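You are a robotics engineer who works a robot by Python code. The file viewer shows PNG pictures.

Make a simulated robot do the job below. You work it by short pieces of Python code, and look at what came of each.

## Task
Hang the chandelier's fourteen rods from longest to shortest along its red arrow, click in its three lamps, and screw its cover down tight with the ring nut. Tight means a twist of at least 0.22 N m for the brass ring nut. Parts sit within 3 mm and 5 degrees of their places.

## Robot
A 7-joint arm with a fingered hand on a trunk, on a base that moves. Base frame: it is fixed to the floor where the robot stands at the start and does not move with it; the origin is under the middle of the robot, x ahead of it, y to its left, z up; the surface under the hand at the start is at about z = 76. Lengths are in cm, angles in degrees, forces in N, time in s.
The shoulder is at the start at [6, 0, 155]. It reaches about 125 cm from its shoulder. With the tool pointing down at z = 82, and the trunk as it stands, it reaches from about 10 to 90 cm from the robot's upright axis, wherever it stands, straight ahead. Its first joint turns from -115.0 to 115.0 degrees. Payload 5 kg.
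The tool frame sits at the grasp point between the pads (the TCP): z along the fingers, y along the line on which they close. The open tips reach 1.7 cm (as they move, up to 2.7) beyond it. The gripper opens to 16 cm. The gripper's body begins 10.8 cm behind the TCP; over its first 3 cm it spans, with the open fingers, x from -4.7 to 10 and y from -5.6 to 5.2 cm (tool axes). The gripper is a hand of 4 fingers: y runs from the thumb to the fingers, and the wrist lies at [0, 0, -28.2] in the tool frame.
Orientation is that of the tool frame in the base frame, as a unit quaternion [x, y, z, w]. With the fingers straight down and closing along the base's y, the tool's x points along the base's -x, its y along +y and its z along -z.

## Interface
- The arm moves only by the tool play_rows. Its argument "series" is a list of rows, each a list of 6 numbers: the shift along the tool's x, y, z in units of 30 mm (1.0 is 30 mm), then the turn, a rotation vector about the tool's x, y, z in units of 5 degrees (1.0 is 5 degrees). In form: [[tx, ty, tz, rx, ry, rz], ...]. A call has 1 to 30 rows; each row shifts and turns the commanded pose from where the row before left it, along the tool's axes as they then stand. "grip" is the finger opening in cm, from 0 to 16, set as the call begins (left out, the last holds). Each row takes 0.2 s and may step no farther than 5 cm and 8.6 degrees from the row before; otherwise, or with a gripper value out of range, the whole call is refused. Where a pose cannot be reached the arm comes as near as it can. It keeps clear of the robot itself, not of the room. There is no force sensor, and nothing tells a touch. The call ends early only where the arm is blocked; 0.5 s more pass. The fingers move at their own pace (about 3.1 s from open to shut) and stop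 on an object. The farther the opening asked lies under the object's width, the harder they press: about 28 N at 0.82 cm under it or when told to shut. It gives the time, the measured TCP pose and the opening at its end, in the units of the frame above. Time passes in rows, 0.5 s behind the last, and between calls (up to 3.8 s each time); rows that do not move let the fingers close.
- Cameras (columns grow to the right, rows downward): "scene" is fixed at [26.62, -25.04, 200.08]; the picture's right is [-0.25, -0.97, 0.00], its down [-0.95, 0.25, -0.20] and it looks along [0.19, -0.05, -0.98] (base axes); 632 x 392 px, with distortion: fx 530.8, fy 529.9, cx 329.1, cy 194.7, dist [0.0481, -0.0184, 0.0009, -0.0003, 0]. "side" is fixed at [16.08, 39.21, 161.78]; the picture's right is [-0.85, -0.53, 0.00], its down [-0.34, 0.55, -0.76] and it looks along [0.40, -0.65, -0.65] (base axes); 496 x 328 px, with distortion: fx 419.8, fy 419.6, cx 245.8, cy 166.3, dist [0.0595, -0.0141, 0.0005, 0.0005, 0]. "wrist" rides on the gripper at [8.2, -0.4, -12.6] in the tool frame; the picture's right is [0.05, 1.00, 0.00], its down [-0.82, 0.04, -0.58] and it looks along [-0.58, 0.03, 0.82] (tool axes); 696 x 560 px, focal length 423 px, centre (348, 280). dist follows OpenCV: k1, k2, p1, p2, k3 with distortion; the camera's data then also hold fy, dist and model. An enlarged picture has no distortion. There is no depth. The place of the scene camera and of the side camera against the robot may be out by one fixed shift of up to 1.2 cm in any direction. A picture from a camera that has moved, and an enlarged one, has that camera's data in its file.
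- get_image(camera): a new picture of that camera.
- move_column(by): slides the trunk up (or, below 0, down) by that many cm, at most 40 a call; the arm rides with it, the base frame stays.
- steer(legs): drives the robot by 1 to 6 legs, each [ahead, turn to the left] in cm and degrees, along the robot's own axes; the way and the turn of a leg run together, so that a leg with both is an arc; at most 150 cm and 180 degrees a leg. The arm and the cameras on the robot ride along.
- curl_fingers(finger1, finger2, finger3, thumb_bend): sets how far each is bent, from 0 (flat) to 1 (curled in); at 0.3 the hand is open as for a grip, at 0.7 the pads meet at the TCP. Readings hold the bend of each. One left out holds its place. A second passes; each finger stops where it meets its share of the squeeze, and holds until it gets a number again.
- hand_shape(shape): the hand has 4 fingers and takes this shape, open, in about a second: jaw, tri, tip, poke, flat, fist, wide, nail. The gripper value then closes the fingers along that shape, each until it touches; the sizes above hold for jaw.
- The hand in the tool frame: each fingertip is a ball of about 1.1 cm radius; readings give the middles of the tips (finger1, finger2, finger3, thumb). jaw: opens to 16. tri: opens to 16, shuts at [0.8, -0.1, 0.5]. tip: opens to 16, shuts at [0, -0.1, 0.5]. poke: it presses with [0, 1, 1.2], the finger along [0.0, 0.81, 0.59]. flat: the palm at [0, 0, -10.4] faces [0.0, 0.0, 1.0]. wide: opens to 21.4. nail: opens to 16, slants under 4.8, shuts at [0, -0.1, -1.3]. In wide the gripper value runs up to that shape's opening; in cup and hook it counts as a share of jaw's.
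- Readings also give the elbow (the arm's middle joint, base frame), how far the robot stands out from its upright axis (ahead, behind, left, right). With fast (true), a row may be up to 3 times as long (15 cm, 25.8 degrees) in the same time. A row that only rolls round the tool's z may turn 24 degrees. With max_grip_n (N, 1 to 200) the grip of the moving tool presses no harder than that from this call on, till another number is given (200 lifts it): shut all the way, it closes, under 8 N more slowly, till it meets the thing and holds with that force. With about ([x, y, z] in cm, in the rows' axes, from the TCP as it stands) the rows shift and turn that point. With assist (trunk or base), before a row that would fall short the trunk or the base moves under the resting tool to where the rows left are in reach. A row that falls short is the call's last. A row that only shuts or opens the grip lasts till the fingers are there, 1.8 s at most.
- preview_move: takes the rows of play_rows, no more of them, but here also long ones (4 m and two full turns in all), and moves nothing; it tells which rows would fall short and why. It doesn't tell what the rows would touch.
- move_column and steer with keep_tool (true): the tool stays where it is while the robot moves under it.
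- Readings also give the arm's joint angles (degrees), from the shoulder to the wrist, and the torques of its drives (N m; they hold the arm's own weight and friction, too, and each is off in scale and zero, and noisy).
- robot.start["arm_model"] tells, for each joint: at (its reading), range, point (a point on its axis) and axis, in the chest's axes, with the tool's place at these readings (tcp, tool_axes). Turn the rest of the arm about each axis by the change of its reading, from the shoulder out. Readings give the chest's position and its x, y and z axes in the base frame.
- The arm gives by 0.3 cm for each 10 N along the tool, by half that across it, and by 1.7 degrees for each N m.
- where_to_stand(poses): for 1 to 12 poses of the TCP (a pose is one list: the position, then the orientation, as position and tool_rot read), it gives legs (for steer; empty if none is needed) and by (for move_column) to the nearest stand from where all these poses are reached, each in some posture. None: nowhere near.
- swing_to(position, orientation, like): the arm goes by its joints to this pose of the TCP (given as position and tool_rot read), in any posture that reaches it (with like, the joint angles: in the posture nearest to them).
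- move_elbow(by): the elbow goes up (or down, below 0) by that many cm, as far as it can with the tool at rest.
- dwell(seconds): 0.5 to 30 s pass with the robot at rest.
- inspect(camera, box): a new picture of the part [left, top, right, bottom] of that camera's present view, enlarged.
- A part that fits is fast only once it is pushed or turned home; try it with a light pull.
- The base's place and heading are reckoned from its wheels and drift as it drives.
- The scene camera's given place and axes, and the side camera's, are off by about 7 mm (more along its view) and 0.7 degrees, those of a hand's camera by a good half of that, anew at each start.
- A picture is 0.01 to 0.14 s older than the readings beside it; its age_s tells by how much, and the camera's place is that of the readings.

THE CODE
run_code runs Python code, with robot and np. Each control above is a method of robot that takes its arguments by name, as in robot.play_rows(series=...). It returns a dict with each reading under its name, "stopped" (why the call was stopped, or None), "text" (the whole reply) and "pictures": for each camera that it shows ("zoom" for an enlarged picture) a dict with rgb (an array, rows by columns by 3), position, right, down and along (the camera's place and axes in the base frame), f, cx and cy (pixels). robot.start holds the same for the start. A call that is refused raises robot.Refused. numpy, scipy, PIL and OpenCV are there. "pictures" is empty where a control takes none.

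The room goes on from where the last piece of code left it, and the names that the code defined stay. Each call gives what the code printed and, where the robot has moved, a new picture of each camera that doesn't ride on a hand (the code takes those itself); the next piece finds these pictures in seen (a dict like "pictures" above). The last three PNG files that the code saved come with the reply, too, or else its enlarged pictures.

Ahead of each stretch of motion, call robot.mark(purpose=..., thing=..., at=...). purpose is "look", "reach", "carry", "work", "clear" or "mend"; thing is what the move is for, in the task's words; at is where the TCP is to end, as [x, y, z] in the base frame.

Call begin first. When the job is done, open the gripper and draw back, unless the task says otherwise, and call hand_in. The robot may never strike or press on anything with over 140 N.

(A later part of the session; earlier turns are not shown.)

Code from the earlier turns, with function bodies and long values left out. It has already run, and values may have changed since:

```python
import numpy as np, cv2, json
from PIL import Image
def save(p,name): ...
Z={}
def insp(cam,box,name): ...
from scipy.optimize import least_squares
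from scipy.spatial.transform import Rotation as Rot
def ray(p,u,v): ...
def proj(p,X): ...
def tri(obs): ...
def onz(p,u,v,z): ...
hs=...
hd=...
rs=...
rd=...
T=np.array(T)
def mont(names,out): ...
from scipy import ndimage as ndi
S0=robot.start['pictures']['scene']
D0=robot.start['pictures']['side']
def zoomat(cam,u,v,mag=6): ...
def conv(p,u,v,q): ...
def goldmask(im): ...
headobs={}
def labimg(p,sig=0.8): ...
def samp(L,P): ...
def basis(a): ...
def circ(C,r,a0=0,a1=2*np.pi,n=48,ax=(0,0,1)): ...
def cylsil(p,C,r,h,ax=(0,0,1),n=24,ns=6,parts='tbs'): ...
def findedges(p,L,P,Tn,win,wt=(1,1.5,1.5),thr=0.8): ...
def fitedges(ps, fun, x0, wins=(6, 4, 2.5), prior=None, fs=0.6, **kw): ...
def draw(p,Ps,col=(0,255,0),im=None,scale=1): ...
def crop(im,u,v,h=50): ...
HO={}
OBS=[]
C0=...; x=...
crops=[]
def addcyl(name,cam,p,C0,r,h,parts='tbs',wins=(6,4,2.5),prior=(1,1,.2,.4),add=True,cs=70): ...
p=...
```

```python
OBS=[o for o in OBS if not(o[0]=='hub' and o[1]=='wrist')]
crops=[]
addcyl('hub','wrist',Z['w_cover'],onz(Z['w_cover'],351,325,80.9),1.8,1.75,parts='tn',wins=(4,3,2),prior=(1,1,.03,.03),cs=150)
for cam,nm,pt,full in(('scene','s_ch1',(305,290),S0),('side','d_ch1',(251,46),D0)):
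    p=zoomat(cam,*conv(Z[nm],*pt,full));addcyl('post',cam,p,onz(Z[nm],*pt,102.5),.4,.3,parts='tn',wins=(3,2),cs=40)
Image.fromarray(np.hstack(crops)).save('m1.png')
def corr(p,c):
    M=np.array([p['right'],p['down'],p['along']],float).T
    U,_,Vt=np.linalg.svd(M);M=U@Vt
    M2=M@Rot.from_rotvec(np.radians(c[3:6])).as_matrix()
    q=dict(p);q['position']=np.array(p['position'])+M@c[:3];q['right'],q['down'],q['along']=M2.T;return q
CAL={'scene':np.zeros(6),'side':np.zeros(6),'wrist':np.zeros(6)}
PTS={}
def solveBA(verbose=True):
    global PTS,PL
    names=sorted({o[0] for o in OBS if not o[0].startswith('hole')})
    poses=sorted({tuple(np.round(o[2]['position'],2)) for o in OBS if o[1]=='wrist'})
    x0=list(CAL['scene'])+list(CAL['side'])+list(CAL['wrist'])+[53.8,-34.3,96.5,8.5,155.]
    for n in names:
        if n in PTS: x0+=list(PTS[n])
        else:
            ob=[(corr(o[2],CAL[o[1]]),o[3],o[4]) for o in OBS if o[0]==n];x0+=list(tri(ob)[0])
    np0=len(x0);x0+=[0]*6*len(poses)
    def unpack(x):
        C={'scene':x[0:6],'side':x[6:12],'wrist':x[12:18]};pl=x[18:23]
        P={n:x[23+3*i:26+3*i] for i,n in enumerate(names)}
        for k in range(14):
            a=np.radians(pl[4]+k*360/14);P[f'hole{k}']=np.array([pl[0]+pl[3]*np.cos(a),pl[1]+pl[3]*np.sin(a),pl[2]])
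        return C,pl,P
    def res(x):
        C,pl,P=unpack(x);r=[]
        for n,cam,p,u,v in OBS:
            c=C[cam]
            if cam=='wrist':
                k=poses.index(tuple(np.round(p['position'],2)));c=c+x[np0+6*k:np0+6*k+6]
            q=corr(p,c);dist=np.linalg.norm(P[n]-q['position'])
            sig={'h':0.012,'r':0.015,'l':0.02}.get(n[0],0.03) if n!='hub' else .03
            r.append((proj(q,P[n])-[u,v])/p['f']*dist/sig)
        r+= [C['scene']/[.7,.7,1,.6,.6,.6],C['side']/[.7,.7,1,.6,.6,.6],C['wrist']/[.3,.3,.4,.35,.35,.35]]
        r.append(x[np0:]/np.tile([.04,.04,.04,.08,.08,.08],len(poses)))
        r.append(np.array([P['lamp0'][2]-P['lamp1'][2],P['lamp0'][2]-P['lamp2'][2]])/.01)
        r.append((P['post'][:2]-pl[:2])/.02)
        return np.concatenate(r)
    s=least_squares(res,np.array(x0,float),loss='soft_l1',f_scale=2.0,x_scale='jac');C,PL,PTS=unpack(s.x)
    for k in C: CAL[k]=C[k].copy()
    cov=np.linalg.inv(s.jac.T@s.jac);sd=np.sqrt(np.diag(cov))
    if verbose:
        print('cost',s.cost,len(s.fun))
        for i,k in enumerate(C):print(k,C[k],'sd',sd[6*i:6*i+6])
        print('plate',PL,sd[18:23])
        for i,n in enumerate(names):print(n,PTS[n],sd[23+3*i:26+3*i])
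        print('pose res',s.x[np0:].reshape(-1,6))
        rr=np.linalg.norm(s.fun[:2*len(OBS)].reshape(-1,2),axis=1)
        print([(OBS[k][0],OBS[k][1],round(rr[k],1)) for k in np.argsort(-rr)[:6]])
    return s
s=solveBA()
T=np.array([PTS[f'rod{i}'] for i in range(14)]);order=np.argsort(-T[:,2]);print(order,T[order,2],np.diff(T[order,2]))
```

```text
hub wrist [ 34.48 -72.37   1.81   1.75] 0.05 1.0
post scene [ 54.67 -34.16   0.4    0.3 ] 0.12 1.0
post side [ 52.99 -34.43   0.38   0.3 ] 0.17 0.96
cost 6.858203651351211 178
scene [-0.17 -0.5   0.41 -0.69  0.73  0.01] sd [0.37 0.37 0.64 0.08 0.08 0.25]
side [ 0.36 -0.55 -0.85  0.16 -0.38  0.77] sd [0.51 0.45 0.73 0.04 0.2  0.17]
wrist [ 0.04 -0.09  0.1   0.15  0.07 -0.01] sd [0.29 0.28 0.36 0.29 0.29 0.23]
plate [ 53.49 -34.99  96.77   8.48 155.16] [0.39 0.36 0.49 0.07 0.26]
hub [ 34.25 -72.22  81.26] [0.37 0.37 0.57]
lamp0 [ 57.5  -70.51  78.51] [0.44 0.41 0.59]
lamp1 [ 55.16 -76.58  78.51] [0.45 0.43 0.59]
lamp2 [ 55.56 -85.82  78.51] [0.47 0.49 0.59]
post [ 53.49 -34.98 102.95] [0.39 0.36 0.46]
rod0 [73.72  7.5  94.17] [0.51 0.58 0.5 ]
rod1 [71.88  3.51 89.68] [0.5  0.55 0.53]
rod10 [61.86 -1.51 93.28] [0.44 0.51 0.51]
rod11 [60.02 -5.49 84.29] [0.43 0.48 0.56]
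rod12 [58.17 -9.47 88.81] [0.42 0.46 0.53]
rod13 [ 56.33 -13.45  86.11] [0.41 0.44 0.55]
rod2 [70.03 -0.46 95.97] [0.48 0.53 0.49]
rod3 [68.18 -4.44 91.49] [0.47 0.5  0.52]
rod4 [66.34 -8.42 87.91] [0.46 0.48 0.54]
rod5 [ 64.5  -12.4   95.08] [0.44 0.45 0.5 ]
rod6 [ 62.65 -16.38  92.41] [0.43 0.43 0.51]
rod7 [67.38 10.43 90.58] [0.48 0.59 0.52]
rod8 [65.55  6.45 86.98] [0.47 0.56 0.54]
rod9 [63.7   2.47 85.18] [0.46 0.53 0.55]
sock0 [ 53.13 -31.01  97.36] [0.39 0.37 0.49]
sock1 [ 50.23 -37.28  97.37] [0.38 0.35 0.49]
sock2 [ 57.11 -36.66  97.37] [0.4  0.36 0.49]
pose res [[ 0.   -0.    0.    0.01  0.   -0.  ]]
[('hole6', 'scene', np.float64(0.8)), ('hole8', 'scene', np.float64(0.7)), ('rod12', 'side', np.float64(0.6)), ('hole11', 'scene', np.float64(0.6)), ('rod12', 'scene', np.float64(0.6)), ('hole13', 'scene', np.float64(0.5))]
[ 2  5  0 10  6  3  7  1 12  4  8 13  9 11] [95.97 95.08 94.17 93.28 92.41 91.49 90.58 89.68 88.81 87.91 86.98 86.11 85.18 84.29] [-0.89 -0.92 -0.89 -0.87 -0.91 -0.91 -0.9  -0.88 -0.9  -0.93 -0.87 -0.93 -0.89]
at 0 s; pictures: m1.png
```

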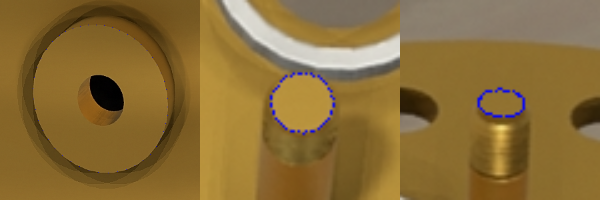

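```python
R0=np.array([[-1,0,0],[0,1,0],[0,0,-1.]]).T
def Ry(psi): return Rot.from_euler('z',psi,degrees=True).as_matrix()@R0
def yawof(R): return np.degrees(np.arctan2(-R[0,1],R[1,1]))
CMD={'p':np.array([35.,-65.,115.55]),'R':R0.copy(),'psi':0.}
LAST={'r':robot.start}
def rowsfor(poses,p=None,R=None):
    p=CMD['p'].copy() if p is None else p;R=CMD['R'].copy() if R is None else R;rows=[]
    for q,Q in poses:
        rows.append([float(a) for a in list(R.T@(q-p)/3)+list(np.degrees(Rot.from_matrix(R.T@Q).as_rotvec())/5)]);p,R=np.array(q),Q
    return rows
def prev(wps):
    poses=[];psi=CMD['psi'];p=CMD['p']
    for q,ps in wps:
        n=max(1,int(np.ceil(abs(ps-psi)/60)))
        for k in range(1,n+1):poses.append((p+(np.array(q)-p)*k/n,Ry(psi+(ps-psi)*k/n)))
        psi=ps;p=np.array(q,float)
    return robot.preview_move(series=rowsfor(poses))
for ps in (-150,-115,-60,0,65,120,180,240):
    r=prev([([46,-31,118],ps)]);print(ps,r['text'][:400].replace('\n',' | '))
print(r.keys())
```

```text
-150 every row is in reach | fingertips at the last pose, as now bent (base frame): [[53.1, -37.3, 117.3], [50.5, -38.8, 117.3], [47.9, -40.3, 117.3], [41.4, -23.1, 117.6]]
-115 every row is in reach | fingertips at the last pose, as now bent (base frame): [[55.4, -32.1, 117.3], [54.2, -34.8, 117.3], [52.9, -37.5, 117.3], [37.7, -27.1, 117.6]]
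-60 every row is in reach | fingertips at the last pose, as now bent (base frame): [[52.3, -23.9, 117.3], [53.8, -26.5, 117.3], [55.3, -29.1, 117.3], [38.0, -35.6, 117.6]]
0 every row is in reach | fingertips at the last pose, as now bent (base frame): [[43.0, -22.0, 117.3], [46.0, -22.0, 117.3], [49.0, -22.0, 117.3], [46.0, -40.2, 117.6]]
65 every row is in reach | fingertips at the last pose, as now bent (base frame): [[36.6, -29.9, 117.3], [37.8, -27.2, 117.3], [39.1, -24.5, 117.3], [54.3, -34.9, 117.6]]
120 would fall short: row 2 (row 2: joint 7 at its end (1 is at the shoulder); short by 3.1 cm and 11.0 degrees; another posture of the arm reaches the last pose; with assist the robot looks for a place from which the rows are in reach) | fingertips at the last pose, as now bent (base frame): [[39.7, -38.1, 117.3], [38.2, -35.5, 117.3], [36.7, -32.9, 117.3], [54.0, -26.4, 117.6]]
180 would fall short: row 2, 3 (row 2: joint 7 at its end (1 is at the shoulder); short by 6.2 cm and 31.0 degrees; another posture of the arm reaches the last pose; with assist the robot looks for a place from which the rows are in reach) | fingertips at the last pose, as now bent (base frame): [[49.0, -40.0, 117.3], [46.0, -40.0, 117.3], [43.0, -40.0, 117.3], [46.0, -21.8, 117.6]]
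240 would fall short: row 2, 3, 4 (row 2: joint 7 at its end (1 is at the shoulder); short by 5.7 cm and 38.0 degrees; another posture of the arm reaches the last pose; with assist the robot looks for a place from which the rows are in reach) | fingertips at the last pose, as now bent (base frame): [[55.3, -32.9, 117.3], [53.8, -35.5, 117.3], [52.3, -38.1, 117.3], [38.0, -26.4, 117.6]]
dict_keys(['stopped', 'text', 'would fall short', 'fingertips at the last pose, as now bent (base frame)', 'pictures'])
at 0 s; pictures: scene, side
```

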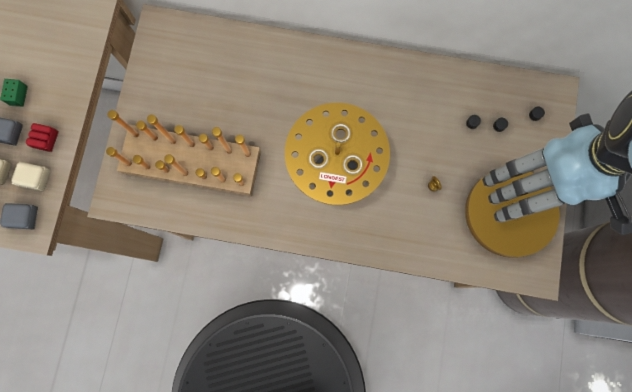

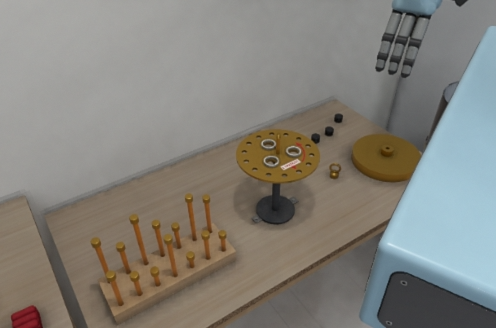

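```python
LOG=[]
def show(r,keys=('time_s','position','grip_width','stopped')):
    R=Rot.from_quat(r['tool_rot']).as_matrix()
    print({k:r[k] for k in keys},'yaw %.1f'%yawof(R),'tilt',np.degrees(R[:2,2]),'err',np.array(r['position'])-CMD['p'])
def plan(wps,vmax=22.,acc=45.,wmax=40.,blend=4.,vend=None):
    """wps: list of (pos,yaw[,vmax of the leg]); returns poses at 0.2 s"""
    P=[np.r_[CMD['p'],CMD['psi']]]+[np.r_[w[0],w[1]].astype(float) for w in wps];V=[w[2] if len(w)>2 else vmax for w in wps]
    pts=[P[0]];vl=[V[0]]
    def add(a,b,v,n=60):
        for k in range(1,n+1):pts.append(a+(b-a)*k/n);vl.append(v)
    cur=P[0]
    for i in range(1,len(P)):
        if i<len(P)-1:
            l0=np.linalg.norm((P[i]-P[i-1])[:3]);l1=np.linalg.norm((P[i+1]-P[i])[:3]);bb=blend[i-1] if hasattr(blend,'__len__') else blend
            b0=min(bb,l0*.5);b1=min(bb,l1*.5)
            a=P[i]+(P[i-1]-P[i])*b0/max(l0,1e-6);c=P[i]+(P[i+1]-P[i])*b1/max(l1,1e-6)
            add(cur,a,V[i-1])
            for t in np.linspace(0,1,31)[1:]:
                pts.append((1-t)**2*a+2*t*(1-t)*P[i]+t*t*c);vl.append(V[i-1]*(1-t)+V[i]*t)
            cur=c
        else: add(cur,P[i],V[i-1])
    pts=np.array(pts);vl=np.array(vl);d=np.diff(pts,axis=0)
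    ds=np.maximum(np.maximum(np.linalg.norm(d[:,:3],axis=1),np.abs(d[:,3])*vl[1:]/wmax),1e-9)
    v=vl.copy().astype(float);v[0]=0;v[-1]=0
    for k in range(1,len(v)):v[k]=min(v[k],np.sqrt(v[k-1]**2+2*acc*ds[k-1]))
    for k in range(len(v)-2,-1,-1):v[k]=min(v[k],np.sqrt(v[k+1]**2+2*acc*ds[k]))
    t=np.r_[0,np.cumsum(2*ds/np.maximum(v[1:]+v[:-1],1e-6))]
    n=max(1,int(np.ceil(t[-1]/0.2)));tt=np.linspace(0,t[-1],n+1)[1:]
    return np.stack([np.interp(tt,t,pts[:,k]) for k in range(4)],1)
TILT={'R':np.eye(3)}
def play(Q,grip=None,pad=0,**kw):
    Q=list(Q)+[Q[-1]]*pad
    while len(Q):
        q,Q=Q[:30],Q[30:]
        poses=[(np.array(a[:3]),Ry(a[3])@TILT['R']) for a in q]
        args=dict(series=rowsfor(poses),**kw)
        if grip is not None: args['grip']=grip;grip=None
        r=robot.play_rows(**args);LAST['r']=r;LOG.append({k:v for k,v in r.items() if k!='pictures'})
        CMD['p'],CMD['R']=poses[-1];CMD['psi']=q[-1][3]
        show(r)
        if r['stopped']: print(r['text']);raise RuntimeError('stopped')
    return r
def go(wps,grip=None,pad=0,max_grip_n=None,**kw):
    Q=plan(wps,**kw);ex={} if max_grip_n is None else {'max_grip_n':max_grip_n}
    return play(Q,grip=grip,pad=pad,**ex)
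def wimg(name=None):
    p=robot.get_image(camera='wrist')['pictures']['wrist']
    if name: save(p,name+'.png');Z[name]=p
    return p
robot.mark(purpose='reach',thing='longest rod',at=[70.0,-0.5,95.0])
r=robot.hand_shape(shape='tip');print(r['text'])
r=go([([44,-40,114],15)],grip=4.0);print(r['text'])
p=wimg('w1')
```

```text
time_s: 0.9
position: [34.95, -64.97, 115.54]
tool_rot: [-0.001, 1.0, 0.0, 0.001]
grip_width: 15.95
shape: tip
bend: [0.03, 0.3, 0.03, 0.25]
fingertips: [[2.98, 12.34, -1.35], [0.06, 8.95, 0.69], [-2.98, 12.34, -1.49], [-0.12, -9.23, 0.36]]
joint angles: [84.8, 58.2, 27.0, 93.6, -38.8, 37.9, -127.3]
joint torques: [0.3, -52.69, 11.35, -8.7, 0.88, 0.13, -0.27]
elbow: [11.89, -44.26, 178.14]
trunk travel left (down, up): [-90.5, 8.5]
robot x, y, heading: [0.41, -0.55, 0.4]
stands out: [42.0, 31.0, 35.0, 75.9]
chest position: [-0.12, -0.13, 155.03]
chest axes: [[1.0, 0.0, 0.0], [0.0, 1.0, 0.0003], [0.0, -0.0003, 1.0]]
{'time_s': 3.2, 'position': [44.07, -40.08, 114.11], 'grip_width': 4.64, 'stopped': None} yaw 14.9 tilt [ 0.26 -0.2 ] err [ 0.07 -0.08  0.11]
time_s: 3.2
position: [44.07, -40.08, 114.11]
tool_rot: [-0.13, 0.992, -0.002, 0.002]
grip_width: 4.64
shape: tip
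bend: [0.02, 0.6, 0.02, 0.57]
fingertips: [[2.95, 12.4, -1.52], [0.06, 3.1, 0.56], [-2.97, 12.37, -1.54], [0.01, -3.89, 0.33]]
joint angles: [63.0, 49.2, 19.5, 118.6, -47.7, 19.8, -109.0]
joint torques: [0.16, -45.82, 9.48, -4.87, 0.91, 0.16, -0.31]
elbow: [25.68, -35.5, 184.36]
joints allow a turn about the tool's z of: [360.0, -80.0]
trunk travel left (down, up): [-90.5, 8.5]
robot x, y, heading: [0.41, -0.55, 0.4]
stands out: [49.4, 31.0, 35.0, 48.9]
chest position: [-0.13, -0.16, 155.03]
chest axes: [[1.0, -0.0001, 0.0], [0.0001, 1.0, 0.0005], [0.0, -0.0005, 1.0]]
at 3 s; pictures: scene, side, w1.png
```

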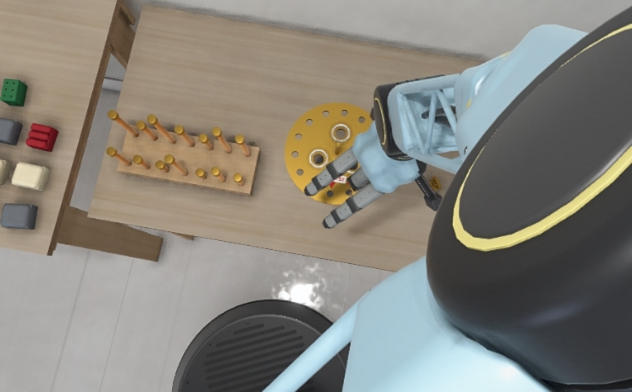

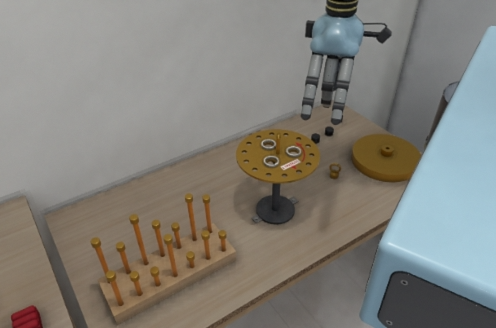

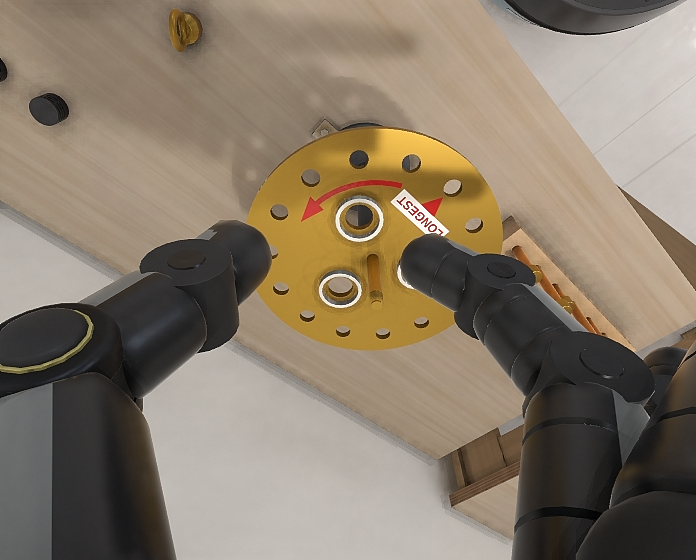

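```python
def cw(p): return corr(p,CAL['wrist'])
def inview(p,X,m=15):
    u,v=proj(p,X);h,w=p['rgb'].shape[:2];return m<u<w-m and m<v<h-m and (np.array(X)-p['position'])@p['along']>0
def observe(p,names,off=np.zeros(3),mag=4,wins=(5,3,2),minfr=0.8,cam='wrist',add=True):
    crops=[];out={}
    for n in names:
        X=PTS[n]+off;q=corr(p,CAL[cam])
        if not inview(q,X): continue
        z=zoomat(cam,*proj(q,X),mag);zc=corr(z,CAL[cam]);sc=zc['f']/np.linalg.norm(X-zc['position'])
        if n.startswith('hole'): f=lambda x,p:circ([x[0],x[1],X[2]],x[2]);r=PL[3]/8.48*0.68
        elif n.startswith('rod'): f=lambda x,p:cylsil(p,[x[0],x[1],X[2]],x[2],1.32*x[2]/.91);r=.91
        elif n.startswith('lamp'): f=lambda x,p:cylsil(p,[x[0],x[1],X[2]],x[2],2.12*x[2]/1.49);r=1.49
        elif n.startswith('sock'): f=lambda x,p:cylsil(p,[x[0],x[1],X[2]],x[2],.3,parts='n');r=1.83
        elif n=='hub': f=lambda x,p:circ([x[0],x[1],X[2]],x[2]);r=1.8
        x,m,fr=fitedges(zc,f,[X[0],X[1],r],wins=wins,prior=[1,1,.02])
        C=np.array([x[0],x[1],X[2]]);ok=fr>=minfr and abs(x[2]-r)<.04*r and m<0.35
        im=crop(draw(zc,f(x,zc)[0],(0,0,255) if ok else (255,0,0)),*proj(zc,C),int(max(40,sc*r*1.9)))
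        im=cv2.resize(im,(110,110));cv2.putText(im,n,(2,10),0,.4,(255,255,255));crops.append(im)
        print(n,C-PTS[n],round(x[2],3),round(m,2),round(fr,2),ok)
        if ok:
            out[n]=C
            if add: OBS.append((n,cam,{k:v for k,v in z.items() if k!='rgb'},*proj(zc,C)))
    if crops:
        while len(crops)%7:crops.append(np.zeros((110,110,3),np.uint8))
        Image.fromarray(np.vstack([np.hstack(crops[i:i+7]) for i in range(0,len(crops),7)])).save('obs.png')
    return out
def holesoff(p,ks,wins=(6,4,2,1.5)):
    q=cw(p)
    def f(x,p):
        o=[circ(PTS[f'hole{k}']+[x[0],x[1],x[2]],.68,n=20) for k in ks];return np.vstack([a[0] for a in o]),np.vstack([a[1] for a in o])
    x,m,fr=fitedges(q,f,[0,0,0],wins=wins,prior=[1,1,1]);print('off',x,m,fr)
    Image.fromarray(draw(q,f(x,q)[0],(0,0,255),scale=1)).save('hoff.png');return x
p=wimg();off=holesoff(p,[0,1,2,3,5,6,7,8,9,12,13])
o=observe(p,[f'hole{k}' for k in [0,1,2,3,5,6,7,8,9,12,13]],off)
o=observe(p,['lamp0'],off,wins=(10,6,3,2))
s=solveBA()
```

```text
off [ 0.08  0.06 -0.  ] 0.014370669853094022 0.9852941176470589
hole0 [ 0.11  0.11 -0.  ] 0.692 0.08 0.98 True
hole1 [ 0.1   0.11 -0.  ] 0.691 0.04 1.0 True
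hole2 [ 0.1   0.11 -0.  ] 0.691 0.05 1.0 True
hole3 [ 0.1  0.1 -0. ] 0.692 0.02 1.0 True
hole5 [ 0.11  0.09 -0.  ] 0.688 0.05 1.0 True
hole6 [ 0.11  0.08 -0.  ] 0.691 0.02 1.0 True
hole7 [ 0.11  0.08 -0.  ] 0.691 0.03 1.0 True
hole8 [ 0.11  0.08 -0.  ] 0.691 0.02 1.0 True
hole9 [ 0.11  0.08 -0.  ] 0.691 0.03 1.0 True
hole12 [ 0.09  0.19 -0.  ] 0.677 0.49 0.87 False
hole13 [ 0.11  0.11 -0.  ] 0.692 0.04 1.0 True
lamp0 [ 0.05  0.02 -0.  ] 1.484 0.03 1.0 True
cost 7.4334925158019685 206
scene [-0.29 -0.54  0.24 -0.7   0.71  0.05] sd [0.27 0.29 0.45 0.07 0.08 0.2 ]
side [ 0.18 -0.52 -1.09  0.15 -0.36  0.8 ] sd [0.36 0.32 0.45 0.04 0.16 0.14]
wrist [ 0.03 -0.17  0.06  0.07  0.15 -0.01] sd [0.26 0.27 0.35 0.09 0.14 0.17]
plate [ 53.56 -34.86  96.76   8.49 155.12] [0.34 0.28 0.39 0.04 0.2 ]
hub [ 34.26 -72.16  81.2 ] [0.33 0.31 0.44]
lamp0 [ 57.54 -70.42  78.48] [0.39 0.35 0.45]
lamp1 [ 55.2  -76.5   78.48] [0.4  0.36 0.45]
lamp2 [ 55.6  -85.75  78.48] [0.41 0.39 0.45]
post [ 53.56 -34.86 102.96] [0.34 0.28 0.38]
rod0 [73.85  7.69 94.17] [0.42 0.41 0.4 ]
rod1 [72.    3.7  89.68] [0.41 0.39 0.42]
rod10 [61.96 -1.32 93.27] [0.37 0.35 0.41]
rod11 [60.11 -5.31 84.27] [0.36 0.34 0.43]
rod12 [58.25 -9.29 88.79] [0.35 0.33 0.42]
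rod13 [ 56.41 -13.28  86.09] [0.35 0.31 0.43]
rod2 [70.14 -0.28 95.97] [0.4  0.37 0.4 ]
rod3 [68.29 -4.26 91.48] [0.39 0.36 0.41]
rod4 [66.44 -8.25 87.9 ] [0.38 0.35 0.42]
rod5 [ 64.6  -12.24  95.08] [0.37 0.33 0.4 ]
rod6 [ 62.74 -16.22  92.4 ] [0.37 0.32 0.41]
rod7 [67.5  10.63 90.58] [0.4  0.4  0.41]
rod8 [65.66  6.64 86.97] [0.39 0.38 0.43]
rod9 [63.8   2.66 85.17] [0.38 0.37 0.43]
sock0 [ 53.2  -30.87  97.36] [0.34 0.29 0.4 ]
sock1 [ 50.28 -37.15  97.36] [0.33 0.28 0.4 ]
sock2 [ 57.18 -36.53  97.37] [0.35 0.29 0.4 ]
pose res [[ 0.    0.    0.   -0.    0.01  0.01]
 [-0.   -0.   -0.    0.    0.   -0.01]]
[('hole6', 'scene', np.float64(0.8)), ('hole8', 'scene', np.float64(0.7)), ('rod12', 'side', np.float64(0.6)), ('hole11', 'scene', np.float64(0.6)), ('rod12', 'scene', np.float64(0.6)), ('hole8', 'side', np.float64(0.5))]
at 3 s; pictures: hoff.png, obs.png
```

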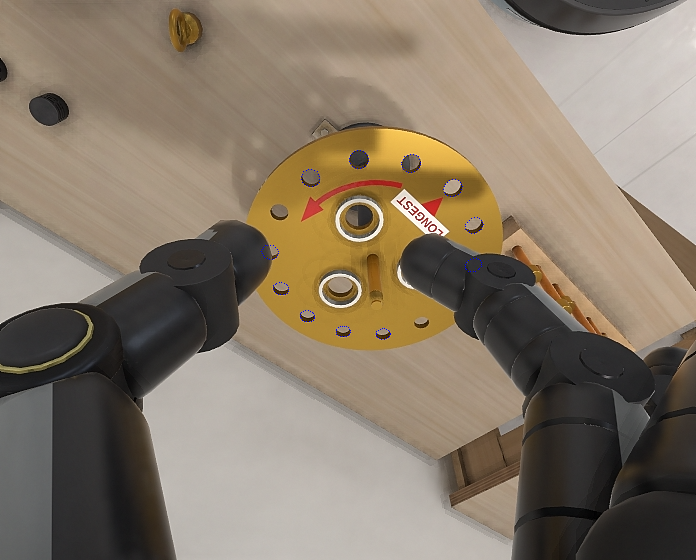

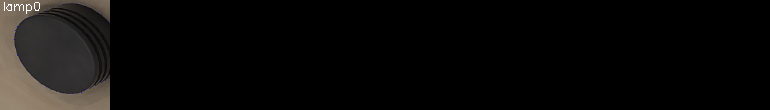

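```python
X=PTS['rod2']
r=go([([X[0]-2,X[1]-3,107],60),([X[0],X[1],X[2]+3.5],65)],blend=5);print(r['text'])
p=wimg('w2')
Image.fromarray(draw(cw(p),np.vstack([cylsil(cw(p),PTS[f'rod{i}'],.91,1.32)[0] for i in range(14)]),(0,0,255))).save('w2.png')
```

```text
{'time_s': 6.9, 'position': [70.25, -0.41, 99.42], 'grip_width': 4.08, 'stopped': None} yaw 65.1 tilt [-0.19 -0.12] err [ 0.11 -0.13 -0.05]
time_s: 6.9
position: [70.25, -0.41, 99.42]
tool_rot: [-0.538, 0.843, 0.0, -0.002]
grip_width: 4.08
shape: tip
bend: [0.01, 0.6, 0.01, 0.6]
fingertips: [[3.05, 12.47, -1.5], [0.03, 2.97, 0.61], [-3.05, 12.55, -1.52], [0.04, -3.29, 0.39]]
joint angles: [18.6, 70.3, 23.6, 97.6, -59.9, 26.1, -108.2]
joint torques: [-0.31, -53.61, 11.33, -3.81, 0.75, 0.06, -0.24]
elbow: [52.19, -14.05, 167.97]
joints allow a turn about the tool's z of: [360.0, -70.0]
trunk travel left (down, up): [-90.5, 8.5]
robot x, y, heading: [0.41, -0.55, 0.4]
stands out: [78.5, 31.0, 35.0, 35.0]
chest position: [-0.07, -0.12, 154.89]
chest axes: [[1.0, 0.0, 0.0], [0.0, 1.0, 0.0001], [0.0, -0.0001, 1.0]]
at 7 s; pictures: scene, side, w2.png
```

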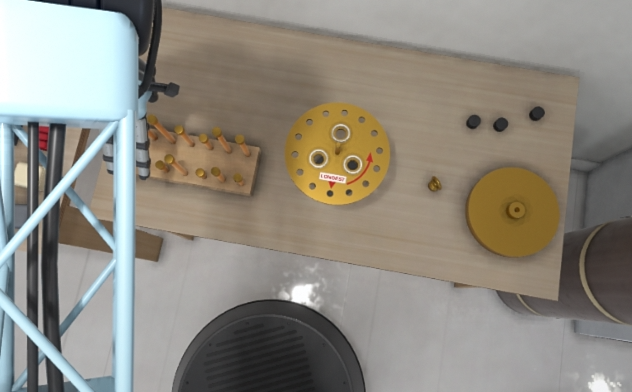

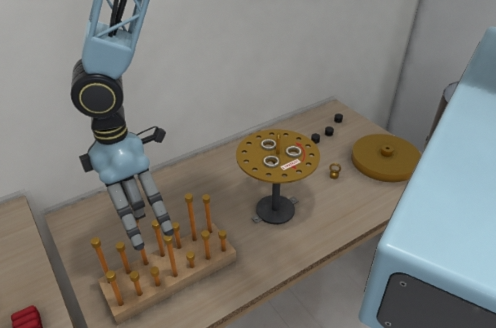

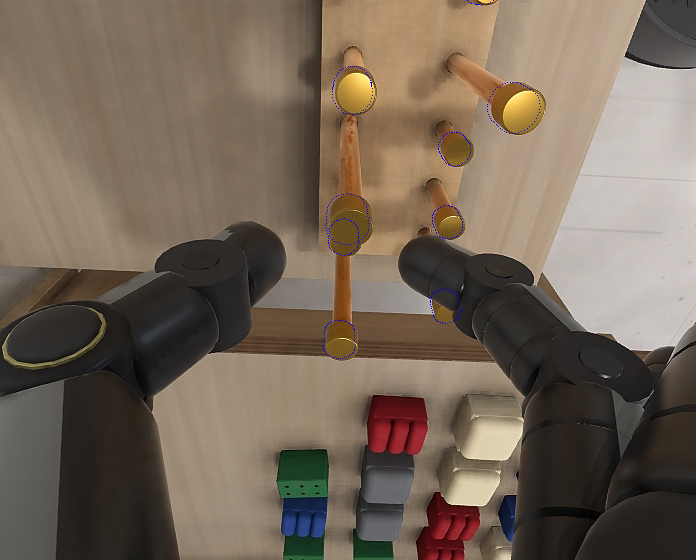

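```python
p=wimg()
o=observe(p,['rod0','rod2','rod3','rod8','rod9','rod10'],mag=3,wins=(10,6,3,2))
z=insp('wrist',[215,190,475,320],'tips')
zc=cw(z);r=LAST['r'];Rt=Rot.from_quat(r['tool_rot']).as_matrix();pt=np.array(r['position'])
def sph(p,C,rad,a0,a1,n=30):
    v=C-p['position'];d=np.linalg.norm(v);v/=d;e1=p['right']-v*(p['right']@v);e1/=np.linalg.norm(e1);e2=np.cross(v,e1)
    t=np.radians(np.linspace(a0,a1,n));rr=rad*np.sqrt(1-(rad/d)**2)
    return C-v*rad*rad/d+rr*(np.outer(np.cos(t),e1)+np.outer(np.sin(t),e2)),np.outer(-np.sin(t),e1)+np.outer(np.cos(t),e2)
P=np.vstack([sph(zc,pt+Rt@np.array(r['fingertips'][k]),1.1,0,360,120)[0] for k in (1,3)])
Image.fromarray(draw(zc,P,(0,255,0))).save('tips.png')
```

```text
rod0 [-0.08  0.22  0.  ] 0.939 0.23 0.94 True
rod2 [-0.12  0.15  0.  ] 0.944 0.24 0.95 True
rod3 [-0.12  0.04  0.  ] 0.904 0.43 0.76 False
rod8 [-0.15  0.16  0.  ] 0.938 0.22 0.95 True
rod9 [-0.16  0.13  0.  ] 0.94 0.05 0.97 True
rod10 [-0.21  0.13  0.  ] 0.944 0.23 0.98 True
tips (560, 696, 3) {'position': array([ 67.07,  -7.99, 112.14]), 'right': array([-0.93,  0.37, -0.  ]), 'down': array([0.31, 0.76, 0.57]), 'along': array([ 0.21,  0.53, -0.82]), 'f': 1131.9, 'cx': 356.0, 'cy': 346.9, 'age_s': 0.045}
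at 7 s; pictures: obs.png, tips.png
```

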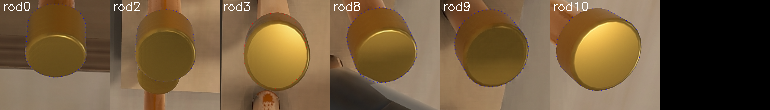

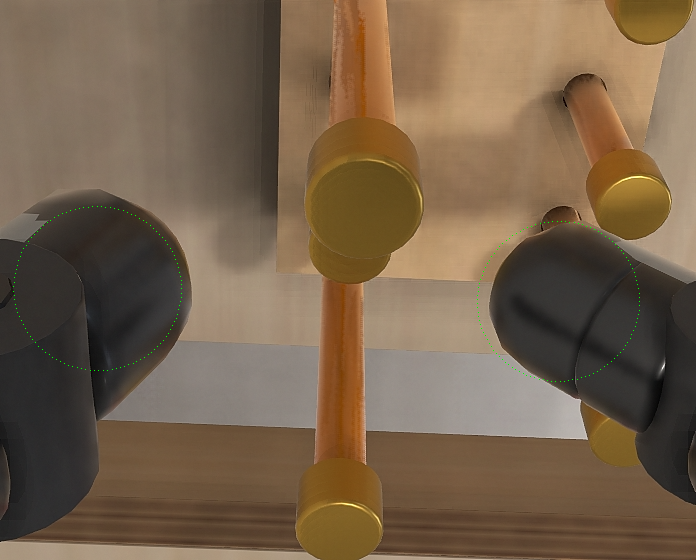

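```python
s=solveBA()
# measure shaft radius, rack top and cover / nut from the fixed cameras now that they are unoccluded
pc=insp('scene',[460,160,570,265],'s_cover');pn=insp('scene',[415,168,455,200],'s_nut')
```

```text
cost 9.091560346213043 222
scene [-0.24 -0.29  0.47 -0.7   0.68  0.02] sd [0.17 0.21 0.39 0.06 0.07 0.18]
side [ 0.51 -0.59 -0.91  0.14 -0.39  0.8 ] sd [0.14 0.27 0.27 0.04 0.14 0.12]
wrist [ 0.24 -0.28 -0.11  0.05  0.2  -0.03] sd [0.19 0.24 0.3  0.08 0.14 0.16]
plate [ 53.22 -34.75  97.04   8.44 155.15] [0.2  0.2  0.36 0.03 0.19]
hub [ 34.05 -71.87  81.53] [0.26 0.26 0.38]
lamp0 [ 57.21 -70.12  78.84] [0.29 0.29 0.39]
lamp1 [ 54.88 -76.16  78.84] [0.3  0.3  0.39]
lamp2 [ 55.28 -85.36  78.84] [0.33 0.33 0.39]
post [ 53.22 -34.75 103.2 ] [0.2  0.2  0.35]
rod0 [73.38  7.58 94.47] [0.22 0.21 0.36]
rod1 [71.54  3.62 90.01] [0.22 0.21 0.37]
rod10 [61.55 -1.39 93.59] [0.18 0.18 0.36]
rod11 [59.73 -5.35 84.63] [0.18 0.17 0.37]
rod12 [57.88 -9.32 89.12] [0.18 0.17 0.37]
rod13 [ 56.05 -13.28  86.43] [0.18 0.17 0.37]
rod2 [69.7  -0.35 96.27] [0.21 0.2  0.36]
rod3 [67.86 -4.31 91.8 ] [0.21 0.2  0.36]
rod4 [66.02 -8.28 88.23] [0.2  0.19 0.37]
rod5 [ 64.2  -12.24  95.37] [0.2  0.19 0.36]
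rod6 [ 62.35 -16.21  92.7 ] [0.2  0.19 0.36]
rod7 [67.06 10.51 90.9 ] [0.2  0.2  0.36]
rod8 [65.23  6.54 87.31] [0.2  0.19 0.37]
rod9 [63.39  2.58 85.52] [0.19 0.18 0.37]
sock0 [ 52.86 -30.78  97.63] [0.19 0.19 0.36]
sock1 [ 49.97 -37.03  97.63] [0.2  0.2  0.36]
sock2 [ 56.82 -36.41  97.64] [0.22 0.21 0.36]
pose res [[ 0.01  0.    0.   -0.01  0.03  0.01]
 [-0.    0.01 -0.02 -0.   -0.03 -0.01]
 [-0.   -0.02  0.02  0.02  0.01 -0.01]]
[('hole6', 'scene', np.float64(0.8)), ('hole8', 'scene', np.float64(0.6)), ('hole11', 'scene', np.float64(0.6)), ('hole8', 'side', np.float64(0.6)), ('rod12', 'side', np.float64(0.6)), ('rod12', 'scene', np.float64(0.6))]
s_cover (389, 632, 3) {'position': array([ 26.62, -25.04, 200.08]), 'right': array([-0.25, -0.97,  0.  ]), 'down': array([-0.95,  0.25, -0.2 ]), 'along': array([ 0.19, -0.05, -0.98]), 'f': 1971.9, 'cx': -370.0, 'cy': 128.7, 'age_s': 0.071}
s_nut (389, 632, 3) {'position': array([ 26.62, -25.04, 200.08]), 'right': array([-0.25, -0.97,  0.  ]), 'down': array([-0.95,  0.25, -0.2 ]), 'along': array([ 0.19, -0.05, -0.98]), 'f': 6452.9, 'cx': -968.9, 'cy': 325.2, 'age_s': 0.071}
at 7 s; pictures: s_cover.png, s_nut.png
```

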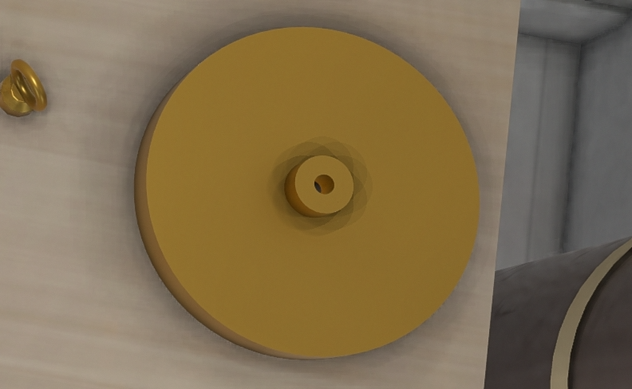

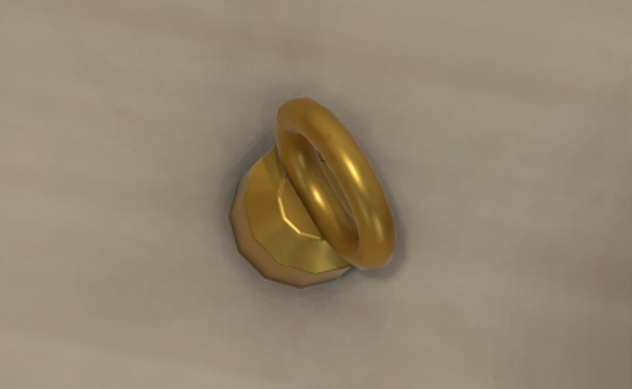

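```python
def pose(r=None):
    r=LAST['r'] if r is None else r
    return np.array(r['position']),Rot.from_quat(r['tool_rot']).as_matrix()
pt,Rt=pose();r=LAST['r']
ims=[]
for cam,full in(('side',D0),('scene',S0)):
    q=corr(full,CAL[cam])
    for ctr in ([0,0,0],[0,12,-1]):
        z=zoomat(cam,*proj(q,pt+Rt@np.array(ctr)),6);zc=corr(z,CAL[cam])
        P=np.vstack([sph(zc,pt+Rt@np.array(r['fingertips'][k]),1.1,0,360,40)[0] for k in range(4)])
        im=draw(zc,P,(0,255,0));ims.append(im)
Image.fromarray(np.hstack(ims[:2])).resize((1488,486)).save('m1.png');Image.fromarray(np.hstack(ims[2:])).save('m2.png')
```

```text
at 7 s; pictures: m1.png, m2.png
```

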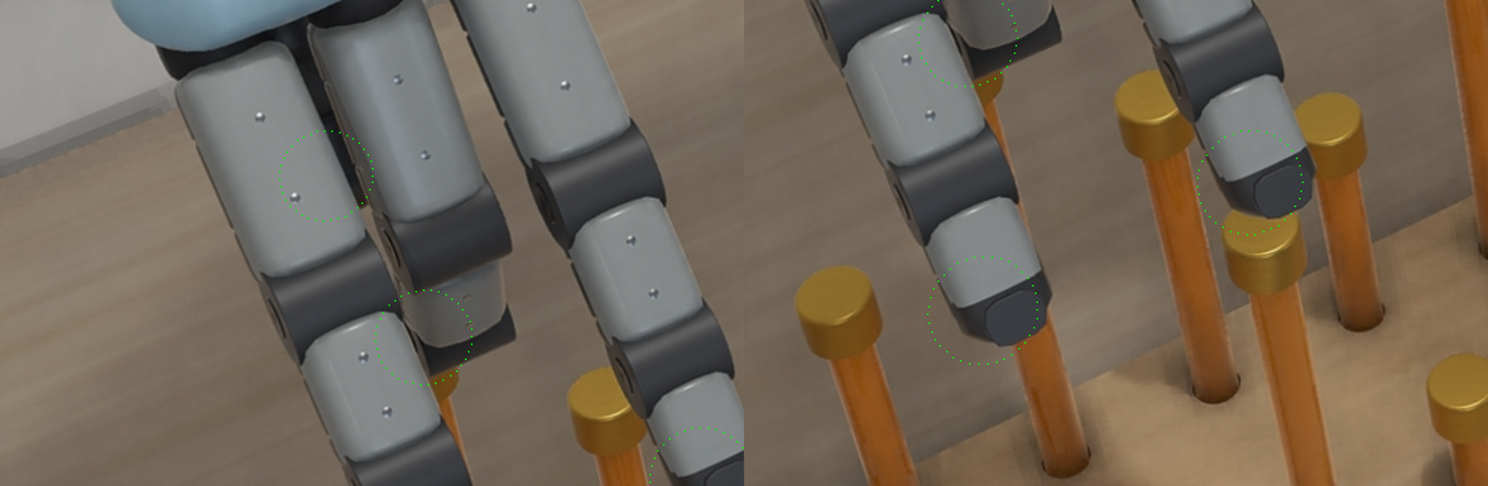

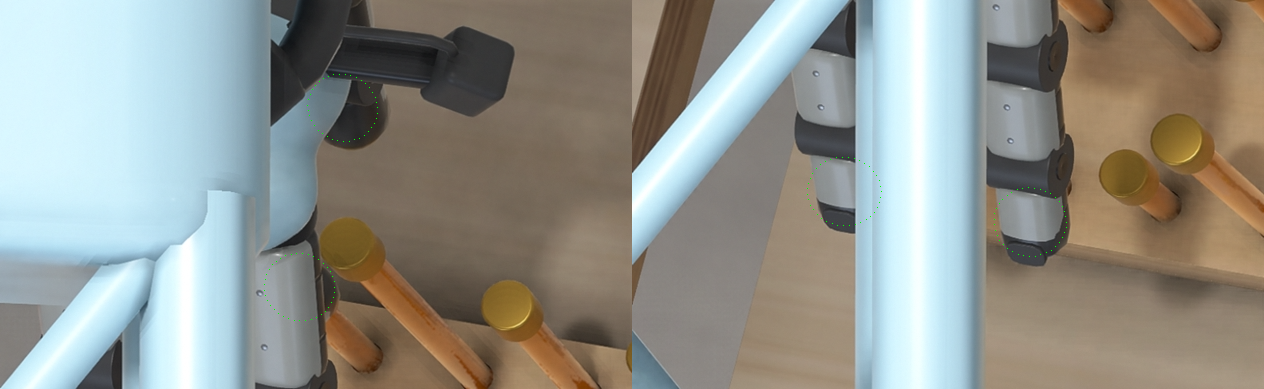

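```python
import inspect as _i
TIPOBS=[(Z['tips'],pt.copy(),Rt.copy(),np.array(r['fingertips']),340.5,208.)]
def tipres(c):
    out=[]
    for z,pt,Rt,ft,um,vm in TIPOBS:
        zc=corr(z,c);a=proj(zc,sph(zc,pt+Rt@ft[3],1.1,0,360,73)[0]);b=proj(zc,sph(zc,pt+Rt@ft[1],1.1,0,360,73)[0])
        out+=[((a[:,0].max()+b[:,0].min())/2-um)/7,((a[:,1].min()+b[:,1].min())/2-vm)/12]
    return np.array(out)
def solveBA(verbose=1):
    global PTS,PL
    names=sorted({o[0] for o in OBS if not o[0].startswith('hole')})
    poses=sorted({tuple(np.round(o[2]['position'],2)) for o in OBS if o[1]=='wrist'})
    x0=list(CAL['scene'])+list(CAL['side'])+list(CAL['wrist'])+list(PL)
    for n in names:
        if n in PTS: x0+=list(PTS[n])
        else:
            ob=[(corr(o[2],CAL[o[1]]),o[3],o[4]) for o in OBS if o[0]==n];x0+=list(tri(ob)[0])
    np0=len(x0);x0+=[0]*6*len(poses)
    allnames=names+[f'hole{k}' for k in range(14)]
    idx=np.array([allnames.index(o[0]) for o in OBS]);ci=np.array([['scene','side','wrist'].index(o[1]) for o in OBS])
    pi=np.array([poses.index(tuple(np.round(o[2]['position'],2))) if o[1]=='wrist' else len(poses) for o in OBS])
    q0=[corr(o[2],np.zeros(6)) for o in OBS]
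    M=np.array([np.array([q['right'],q['down'],q['along']]).T for q in q0]);O=np.array([q['position'] for q in q0])
    xy=np.array([[(o[3]-o[2]['cx'])/o[2]['f'],(o[4]-o[2]['cy'])/o[2]['f']] for o in OBS])
    sig=np.array([{'ho':0.012,'ro':0.015,'la':0.02}.get(o[0][:2],0.03) for o in OBS])
    def unpack(x):
        pl=x[18:23];a=np.radians(pl[4]+np.arange(14)*360/14)
        return pl,np.vstack([x[23:np0].reshape(-1,3),np.stack([pl[0]+pl[3]*np.cos(a),pl[1]+pl[3]*np.sin(a),pl[2]+0*a],1)])
    def res(x):
        pl,P=unpack(x);c=x[:18].reshape(3,6)[ci]+np.vstack([x[np0:].reshape(-1,6),np.zeros(6)])[pi]
        Xc=np.einsum('nji,nj->ni',M,P[idx]-O)-c[:,:3];Xc=Rot.from_rotvec(np.radians(c[:,3:])).inv().apply(Xc)
        r=[((Xc[:,:2]/Xc[:,2:]-xy)*(Xc[:,2]/sig)[:,None]).ravel()]
        r+= [x[:6]/[.7,.7,1,.6,.6,.6],x[6:12]/[.7,.7,1,.6,.6,.6],x[12:18]/[.3,.3,.4,.35,.35,.35],tipres(x[12:18])]
        r.append(x[np0:]/np.tile([.05,.05,.05,.08,.08,.08],len(poses)))
        g=lambda n:P[allnames.index(n)]
        r.append(np.array([g('lamp0')[2]-g('lamp1')[2],g('lamp0')[2]-g('lamp2')[2]])/.01)
        r.append((g('post')[:2]-pl[:2])/.02)
        return np.concatenate(r)
    s=least_squares(res,np.array(x0,float),loss='soft_l1',f_scale=2.0,x_scale='jac');PL,P=unpack(s.x);PTS={n:P[i].copy() for i,n in enumerate(allnames)}
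    for i,k in enumerate(['scene','side','wrist']): CAL[k]=s.x[6*i:6*i+6].copy()
    sd=np.sqrt(np.diag(np.linalg.inv(s.jac.T@s.jac)))
    if verbose:
        print('cost',round(s.cost,1),len(s.fun),'tip',tipres(CAL['wrist']))
        for i,k in enumerate(CAL):print(k,CAL[k],'sd',sd[6*i:6*i+6])
        print('plate',PL,sd[18:23],'rod2',PTS['rod2'])
        rr=np.linalg.norm(s.fun[:2*len(OBS)].reshape(-1,2),axis=1)
        print([(OBS[k][0],OBS[k][1],round(float(rr[k]),1)) for k in np.argsort(-rr)[:4]])
    if verbose>1:
        for i,n in enumerate(names):print(n,PTS[n],sd[23+3*i:26+3*i])
        print('pose res',s.x[np0:].reshape(-1,6))
    return s
z=Z['s_cover'];crops=[];x=addcyl('hub','scene',z,onz(z,324,184,81.3),1.8,1.75,parts='tn',wins=(3,2),prior=(1,1,.03,.03))
s=solveBA(2);print('head in tool',Rt.T@(PTS['rod2']-pt))
```

```text
hub scene [ 35.54 -71.19   1.79   1.75] 0.02 1.0
cost 10.3 226 tip [-0.75  0.51]
scene [-0.11 -0.52  0.03 -0.7   0.67  0.02] sd [0.13 0.16 0.3  0.06 0.07 0.15]
side [ 0.38 -0.74 -1.19  0.13 -0.4   0.8 ] sd [0.13 0.25 0.21 0.04 0.12 0.1 ]
wrist [-0.06 -0.16 -0.14  0.04  0.18 -0.04] sd [0.1  0.15 0.3  0.08 0.12 0.14]
plate [ 53.47 -34.94  97.01   8.49 155.15] [0.16 0.12 0.31 0.02 0.16] rod2 [70.03 -0.36 96.24]
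[('hole6', 'scene', 0.8), ('hole8', 'side', 0.7), ('hole11', 'scene', 0.6), ('hole8', 'scene', 0.6)]
hub [ 34.21 -72.24  81.43] [0.22 0.14 0.33]
lamp0 [ 57.48 -70.47  78.72] [0.25 0.16 0.34]
lamp1 [ 55.14 -76.55  78.72] [0.26 0.17 0.34]
lamp2 [ 55.54 -85.79  78.72] [0.28 0.19 0.34]
post [ 53.47 -34.94 103.2 ] [0.16 0.12 0.31]
rod0 [73.73  7.61 94.44] [0.13 0.19 0.31]
rod1 [71.88  3.62 89.95] [0.13 0.18 0.32]
rod10 [61.83 -1.41 93.55] [0.12 0.15 0.31]
rod11 [60.01 -5.39 84.54] [0.12 0.14 0.32]
rod12 [58.15 -9.38 89.06] [0.12 0.14 0.32]
rod13 [ 56.31 -13.37  86.35] [0.13 0.13 0.32]
rod2 [70.03 -0.36 96.24] [0.13 0.17 0.31]
rod3 [68.18 -4.34 91.75] [0.13 0.16 0.32]
rod4 [66.33 -8.33 88.16] [0.14 0.15 0.32]
rod5 [ 64.5  -12.32  95.34] [0.14 0.15 0.31]
rod6 [ 62.64 -16.3   92.66] [0.14 0.14 0.32]
rod7 [67.38 10.54 90.85] [0.12 0.18 0.32]
rod8 [65.54  6.56 87.24] [0.12 0.17 0.32]
rod9 [63.69  2.58 85.44] [0.12 0.16 0.32]
sock0 [ 53.11 -30.95  97.61] [0.15 0.12 0.31]
sock1 [ 50.2  -37.24  97.6 ] [0.16 0.12 0.31]
sock2 [ 57.09 -36.61  97.61] [0.17 0.13 0.31]
pose res [[ 0.    0.01  0.   -0.03  0.01 -0.  ]
 [ 0.02  0.02 -0.04  0.    0.    0.01]
 [-0.01 -0.05  0.03  0.03  0.01 -0.01]]
head in tool [0.04 0.22 3.18]
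at 7 s; pictures: none, as the robot has not moved
```

```python
def grip(g,n=None,rows=1):
    kw={} if n is None else {'max_grip_n':n}
    r=robot.play_rows(series=[[0]*6]*rows,grip=g,**kw);LAST['r']=r;LOG.append({k:v for k,v in r.items() if k!='pictures'});show(r);print(r['fingertips']);return r
X=PTS['rod2']
r=go([([X[0]-.06,X[1]+.07,X[2]-0.15],65,8)])
pt,Rt=pose();print('head in tool',Rt.T@(X-pt))
za=insp('wrist',[215,170,475,330],'g0')
r=grip(0,15)
zb=insp('wrist',[215,170,475,330],'g1')
```

```text
{'time_s': 8.2, 'position': [70.07, -0.38, 96.12], 'grip_width': 4.08, 'stopped': None} yaw 65.1 tilt [-0.19 -0.12] err [ 0.1  -0.09  0.03]
head in tool [ 0.    0.05 -0.12]
g0 (560, 696, 3) {'position': array([ 66.86,  -7.92, 108.7 ]), 'right': array([-0.93,  0.37,  0.  ]), 'down': array([0.31, 0.76, 0.57]), 'along': array([ 0.21,  0.53, -0.82]), 'f': 1131.9, 'cx': 356.0, 'cy': 360.3, 'age_s': 0.026}
{'time_s': 10.4, 'position': [70.05, -0.37, 96.11], 'grip_width': 1.57, 'stopped': None} yaw 65.1 tilt [-0.19 -0.12] err [ 0.08 -0.08  0.02]
[[2.96, 10.94, -0.41], [-0.05, 1.64, 0.51], [-2.98, 11.0, -0.38], [0.07, -2.03, 0.34]]
g1 (560, 696, 3) {'position': array([ 66.84,  -7.91, 108.68]), 'right': array([-0.93,  0.37,  0.  ]), 'down': array([0.31, 0.76, 0.57]), 'along': array([ 0.21,  0.53, -0.82]), 'f': 1131.9, 'cx': 356.0, 'cy': 360.3, 'age_s': 0.039}
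at 10 s; pictures: scene, side, g0.png, g1.png
```

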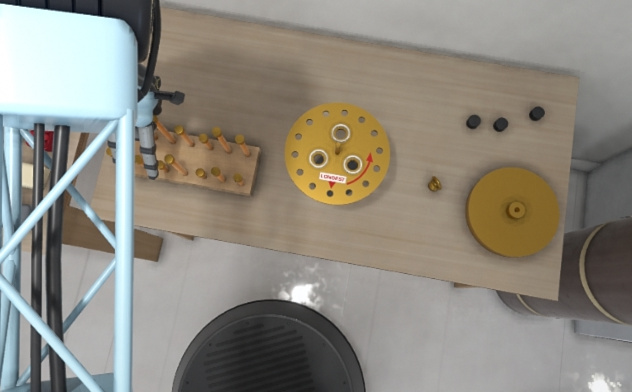

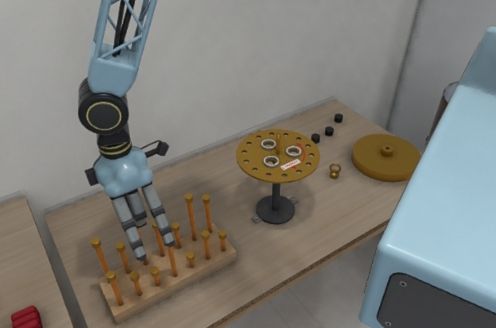

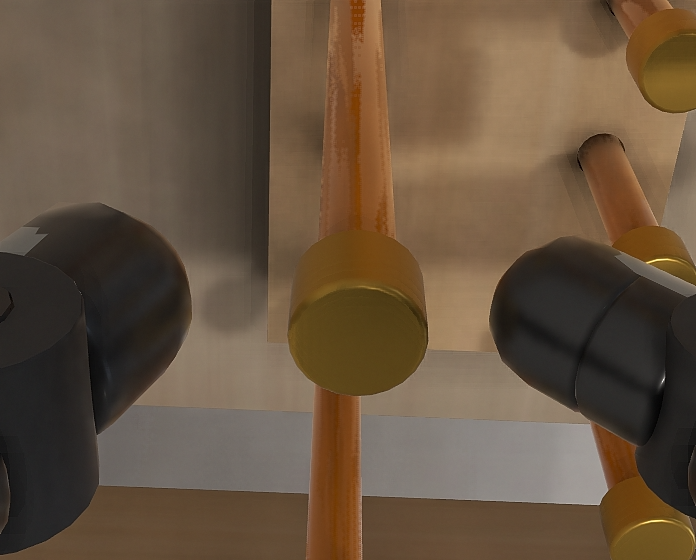

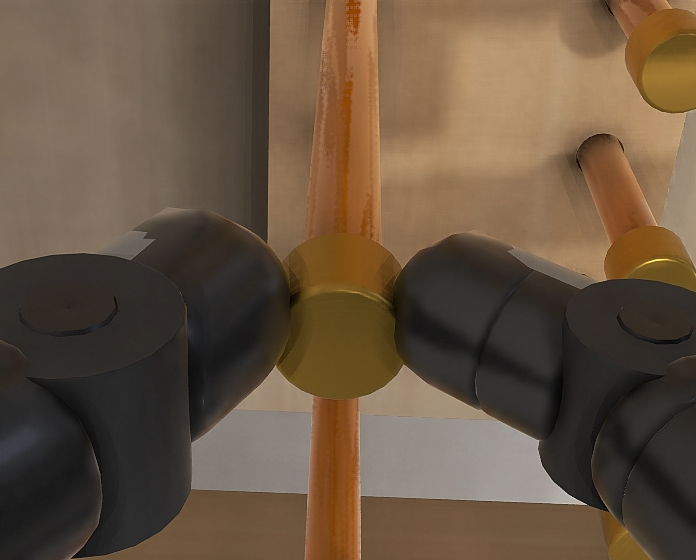

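```python
Hk=PTS['hole0']
robot.mark(purpose='carry',thing='longest rod',at=[float(Hk[0]),float(Hk[1]),98.8])
p0=CMD['p'].copy();tgt=Hk+Ry(65)@np.array([0,0.05,0])
r=go([([p0[0],p0[1],p0[2]+4],65,10),([p0[0],p0[1],118.2],65),([tgt[0],tgt[1],118.2],65)],blend=[1,8],acc=35)
print(r['fingertips'])
p=wimg('w3')
insp('side',[255,125,325,185],'d_a')
```

```text
{'time_s': 14.3, 'position': [45.7, -31.39, 118.0], 'grip_width': 1.47, 'stopped': None} yaw 65.1 tilt [-0.03 -0.16] err [-0.02 -0.04 -0.2 ]
[[3.07, 9.54, 0.43], [-0.01, 1.5, 0.64], [-2.98, 9.53, 0.42], [0.02, -1.92, 0.28]]
d_a (324, 496, 3) {'position': array([ 16.08,  39.21, 161.78]), 'right': array([-0.85, -0.53,  0.  ]), 'down': array([-0.34,  0.55, -0.76]), 'along': array([ 0.4 , -0.65, -0.65]), 'f': 2268.6, 'cx': 9.6, 'cy': 223.3, 'age_s': 0.082}
at 14 s; pictures: scene, side, w3.png, d_a.png
```

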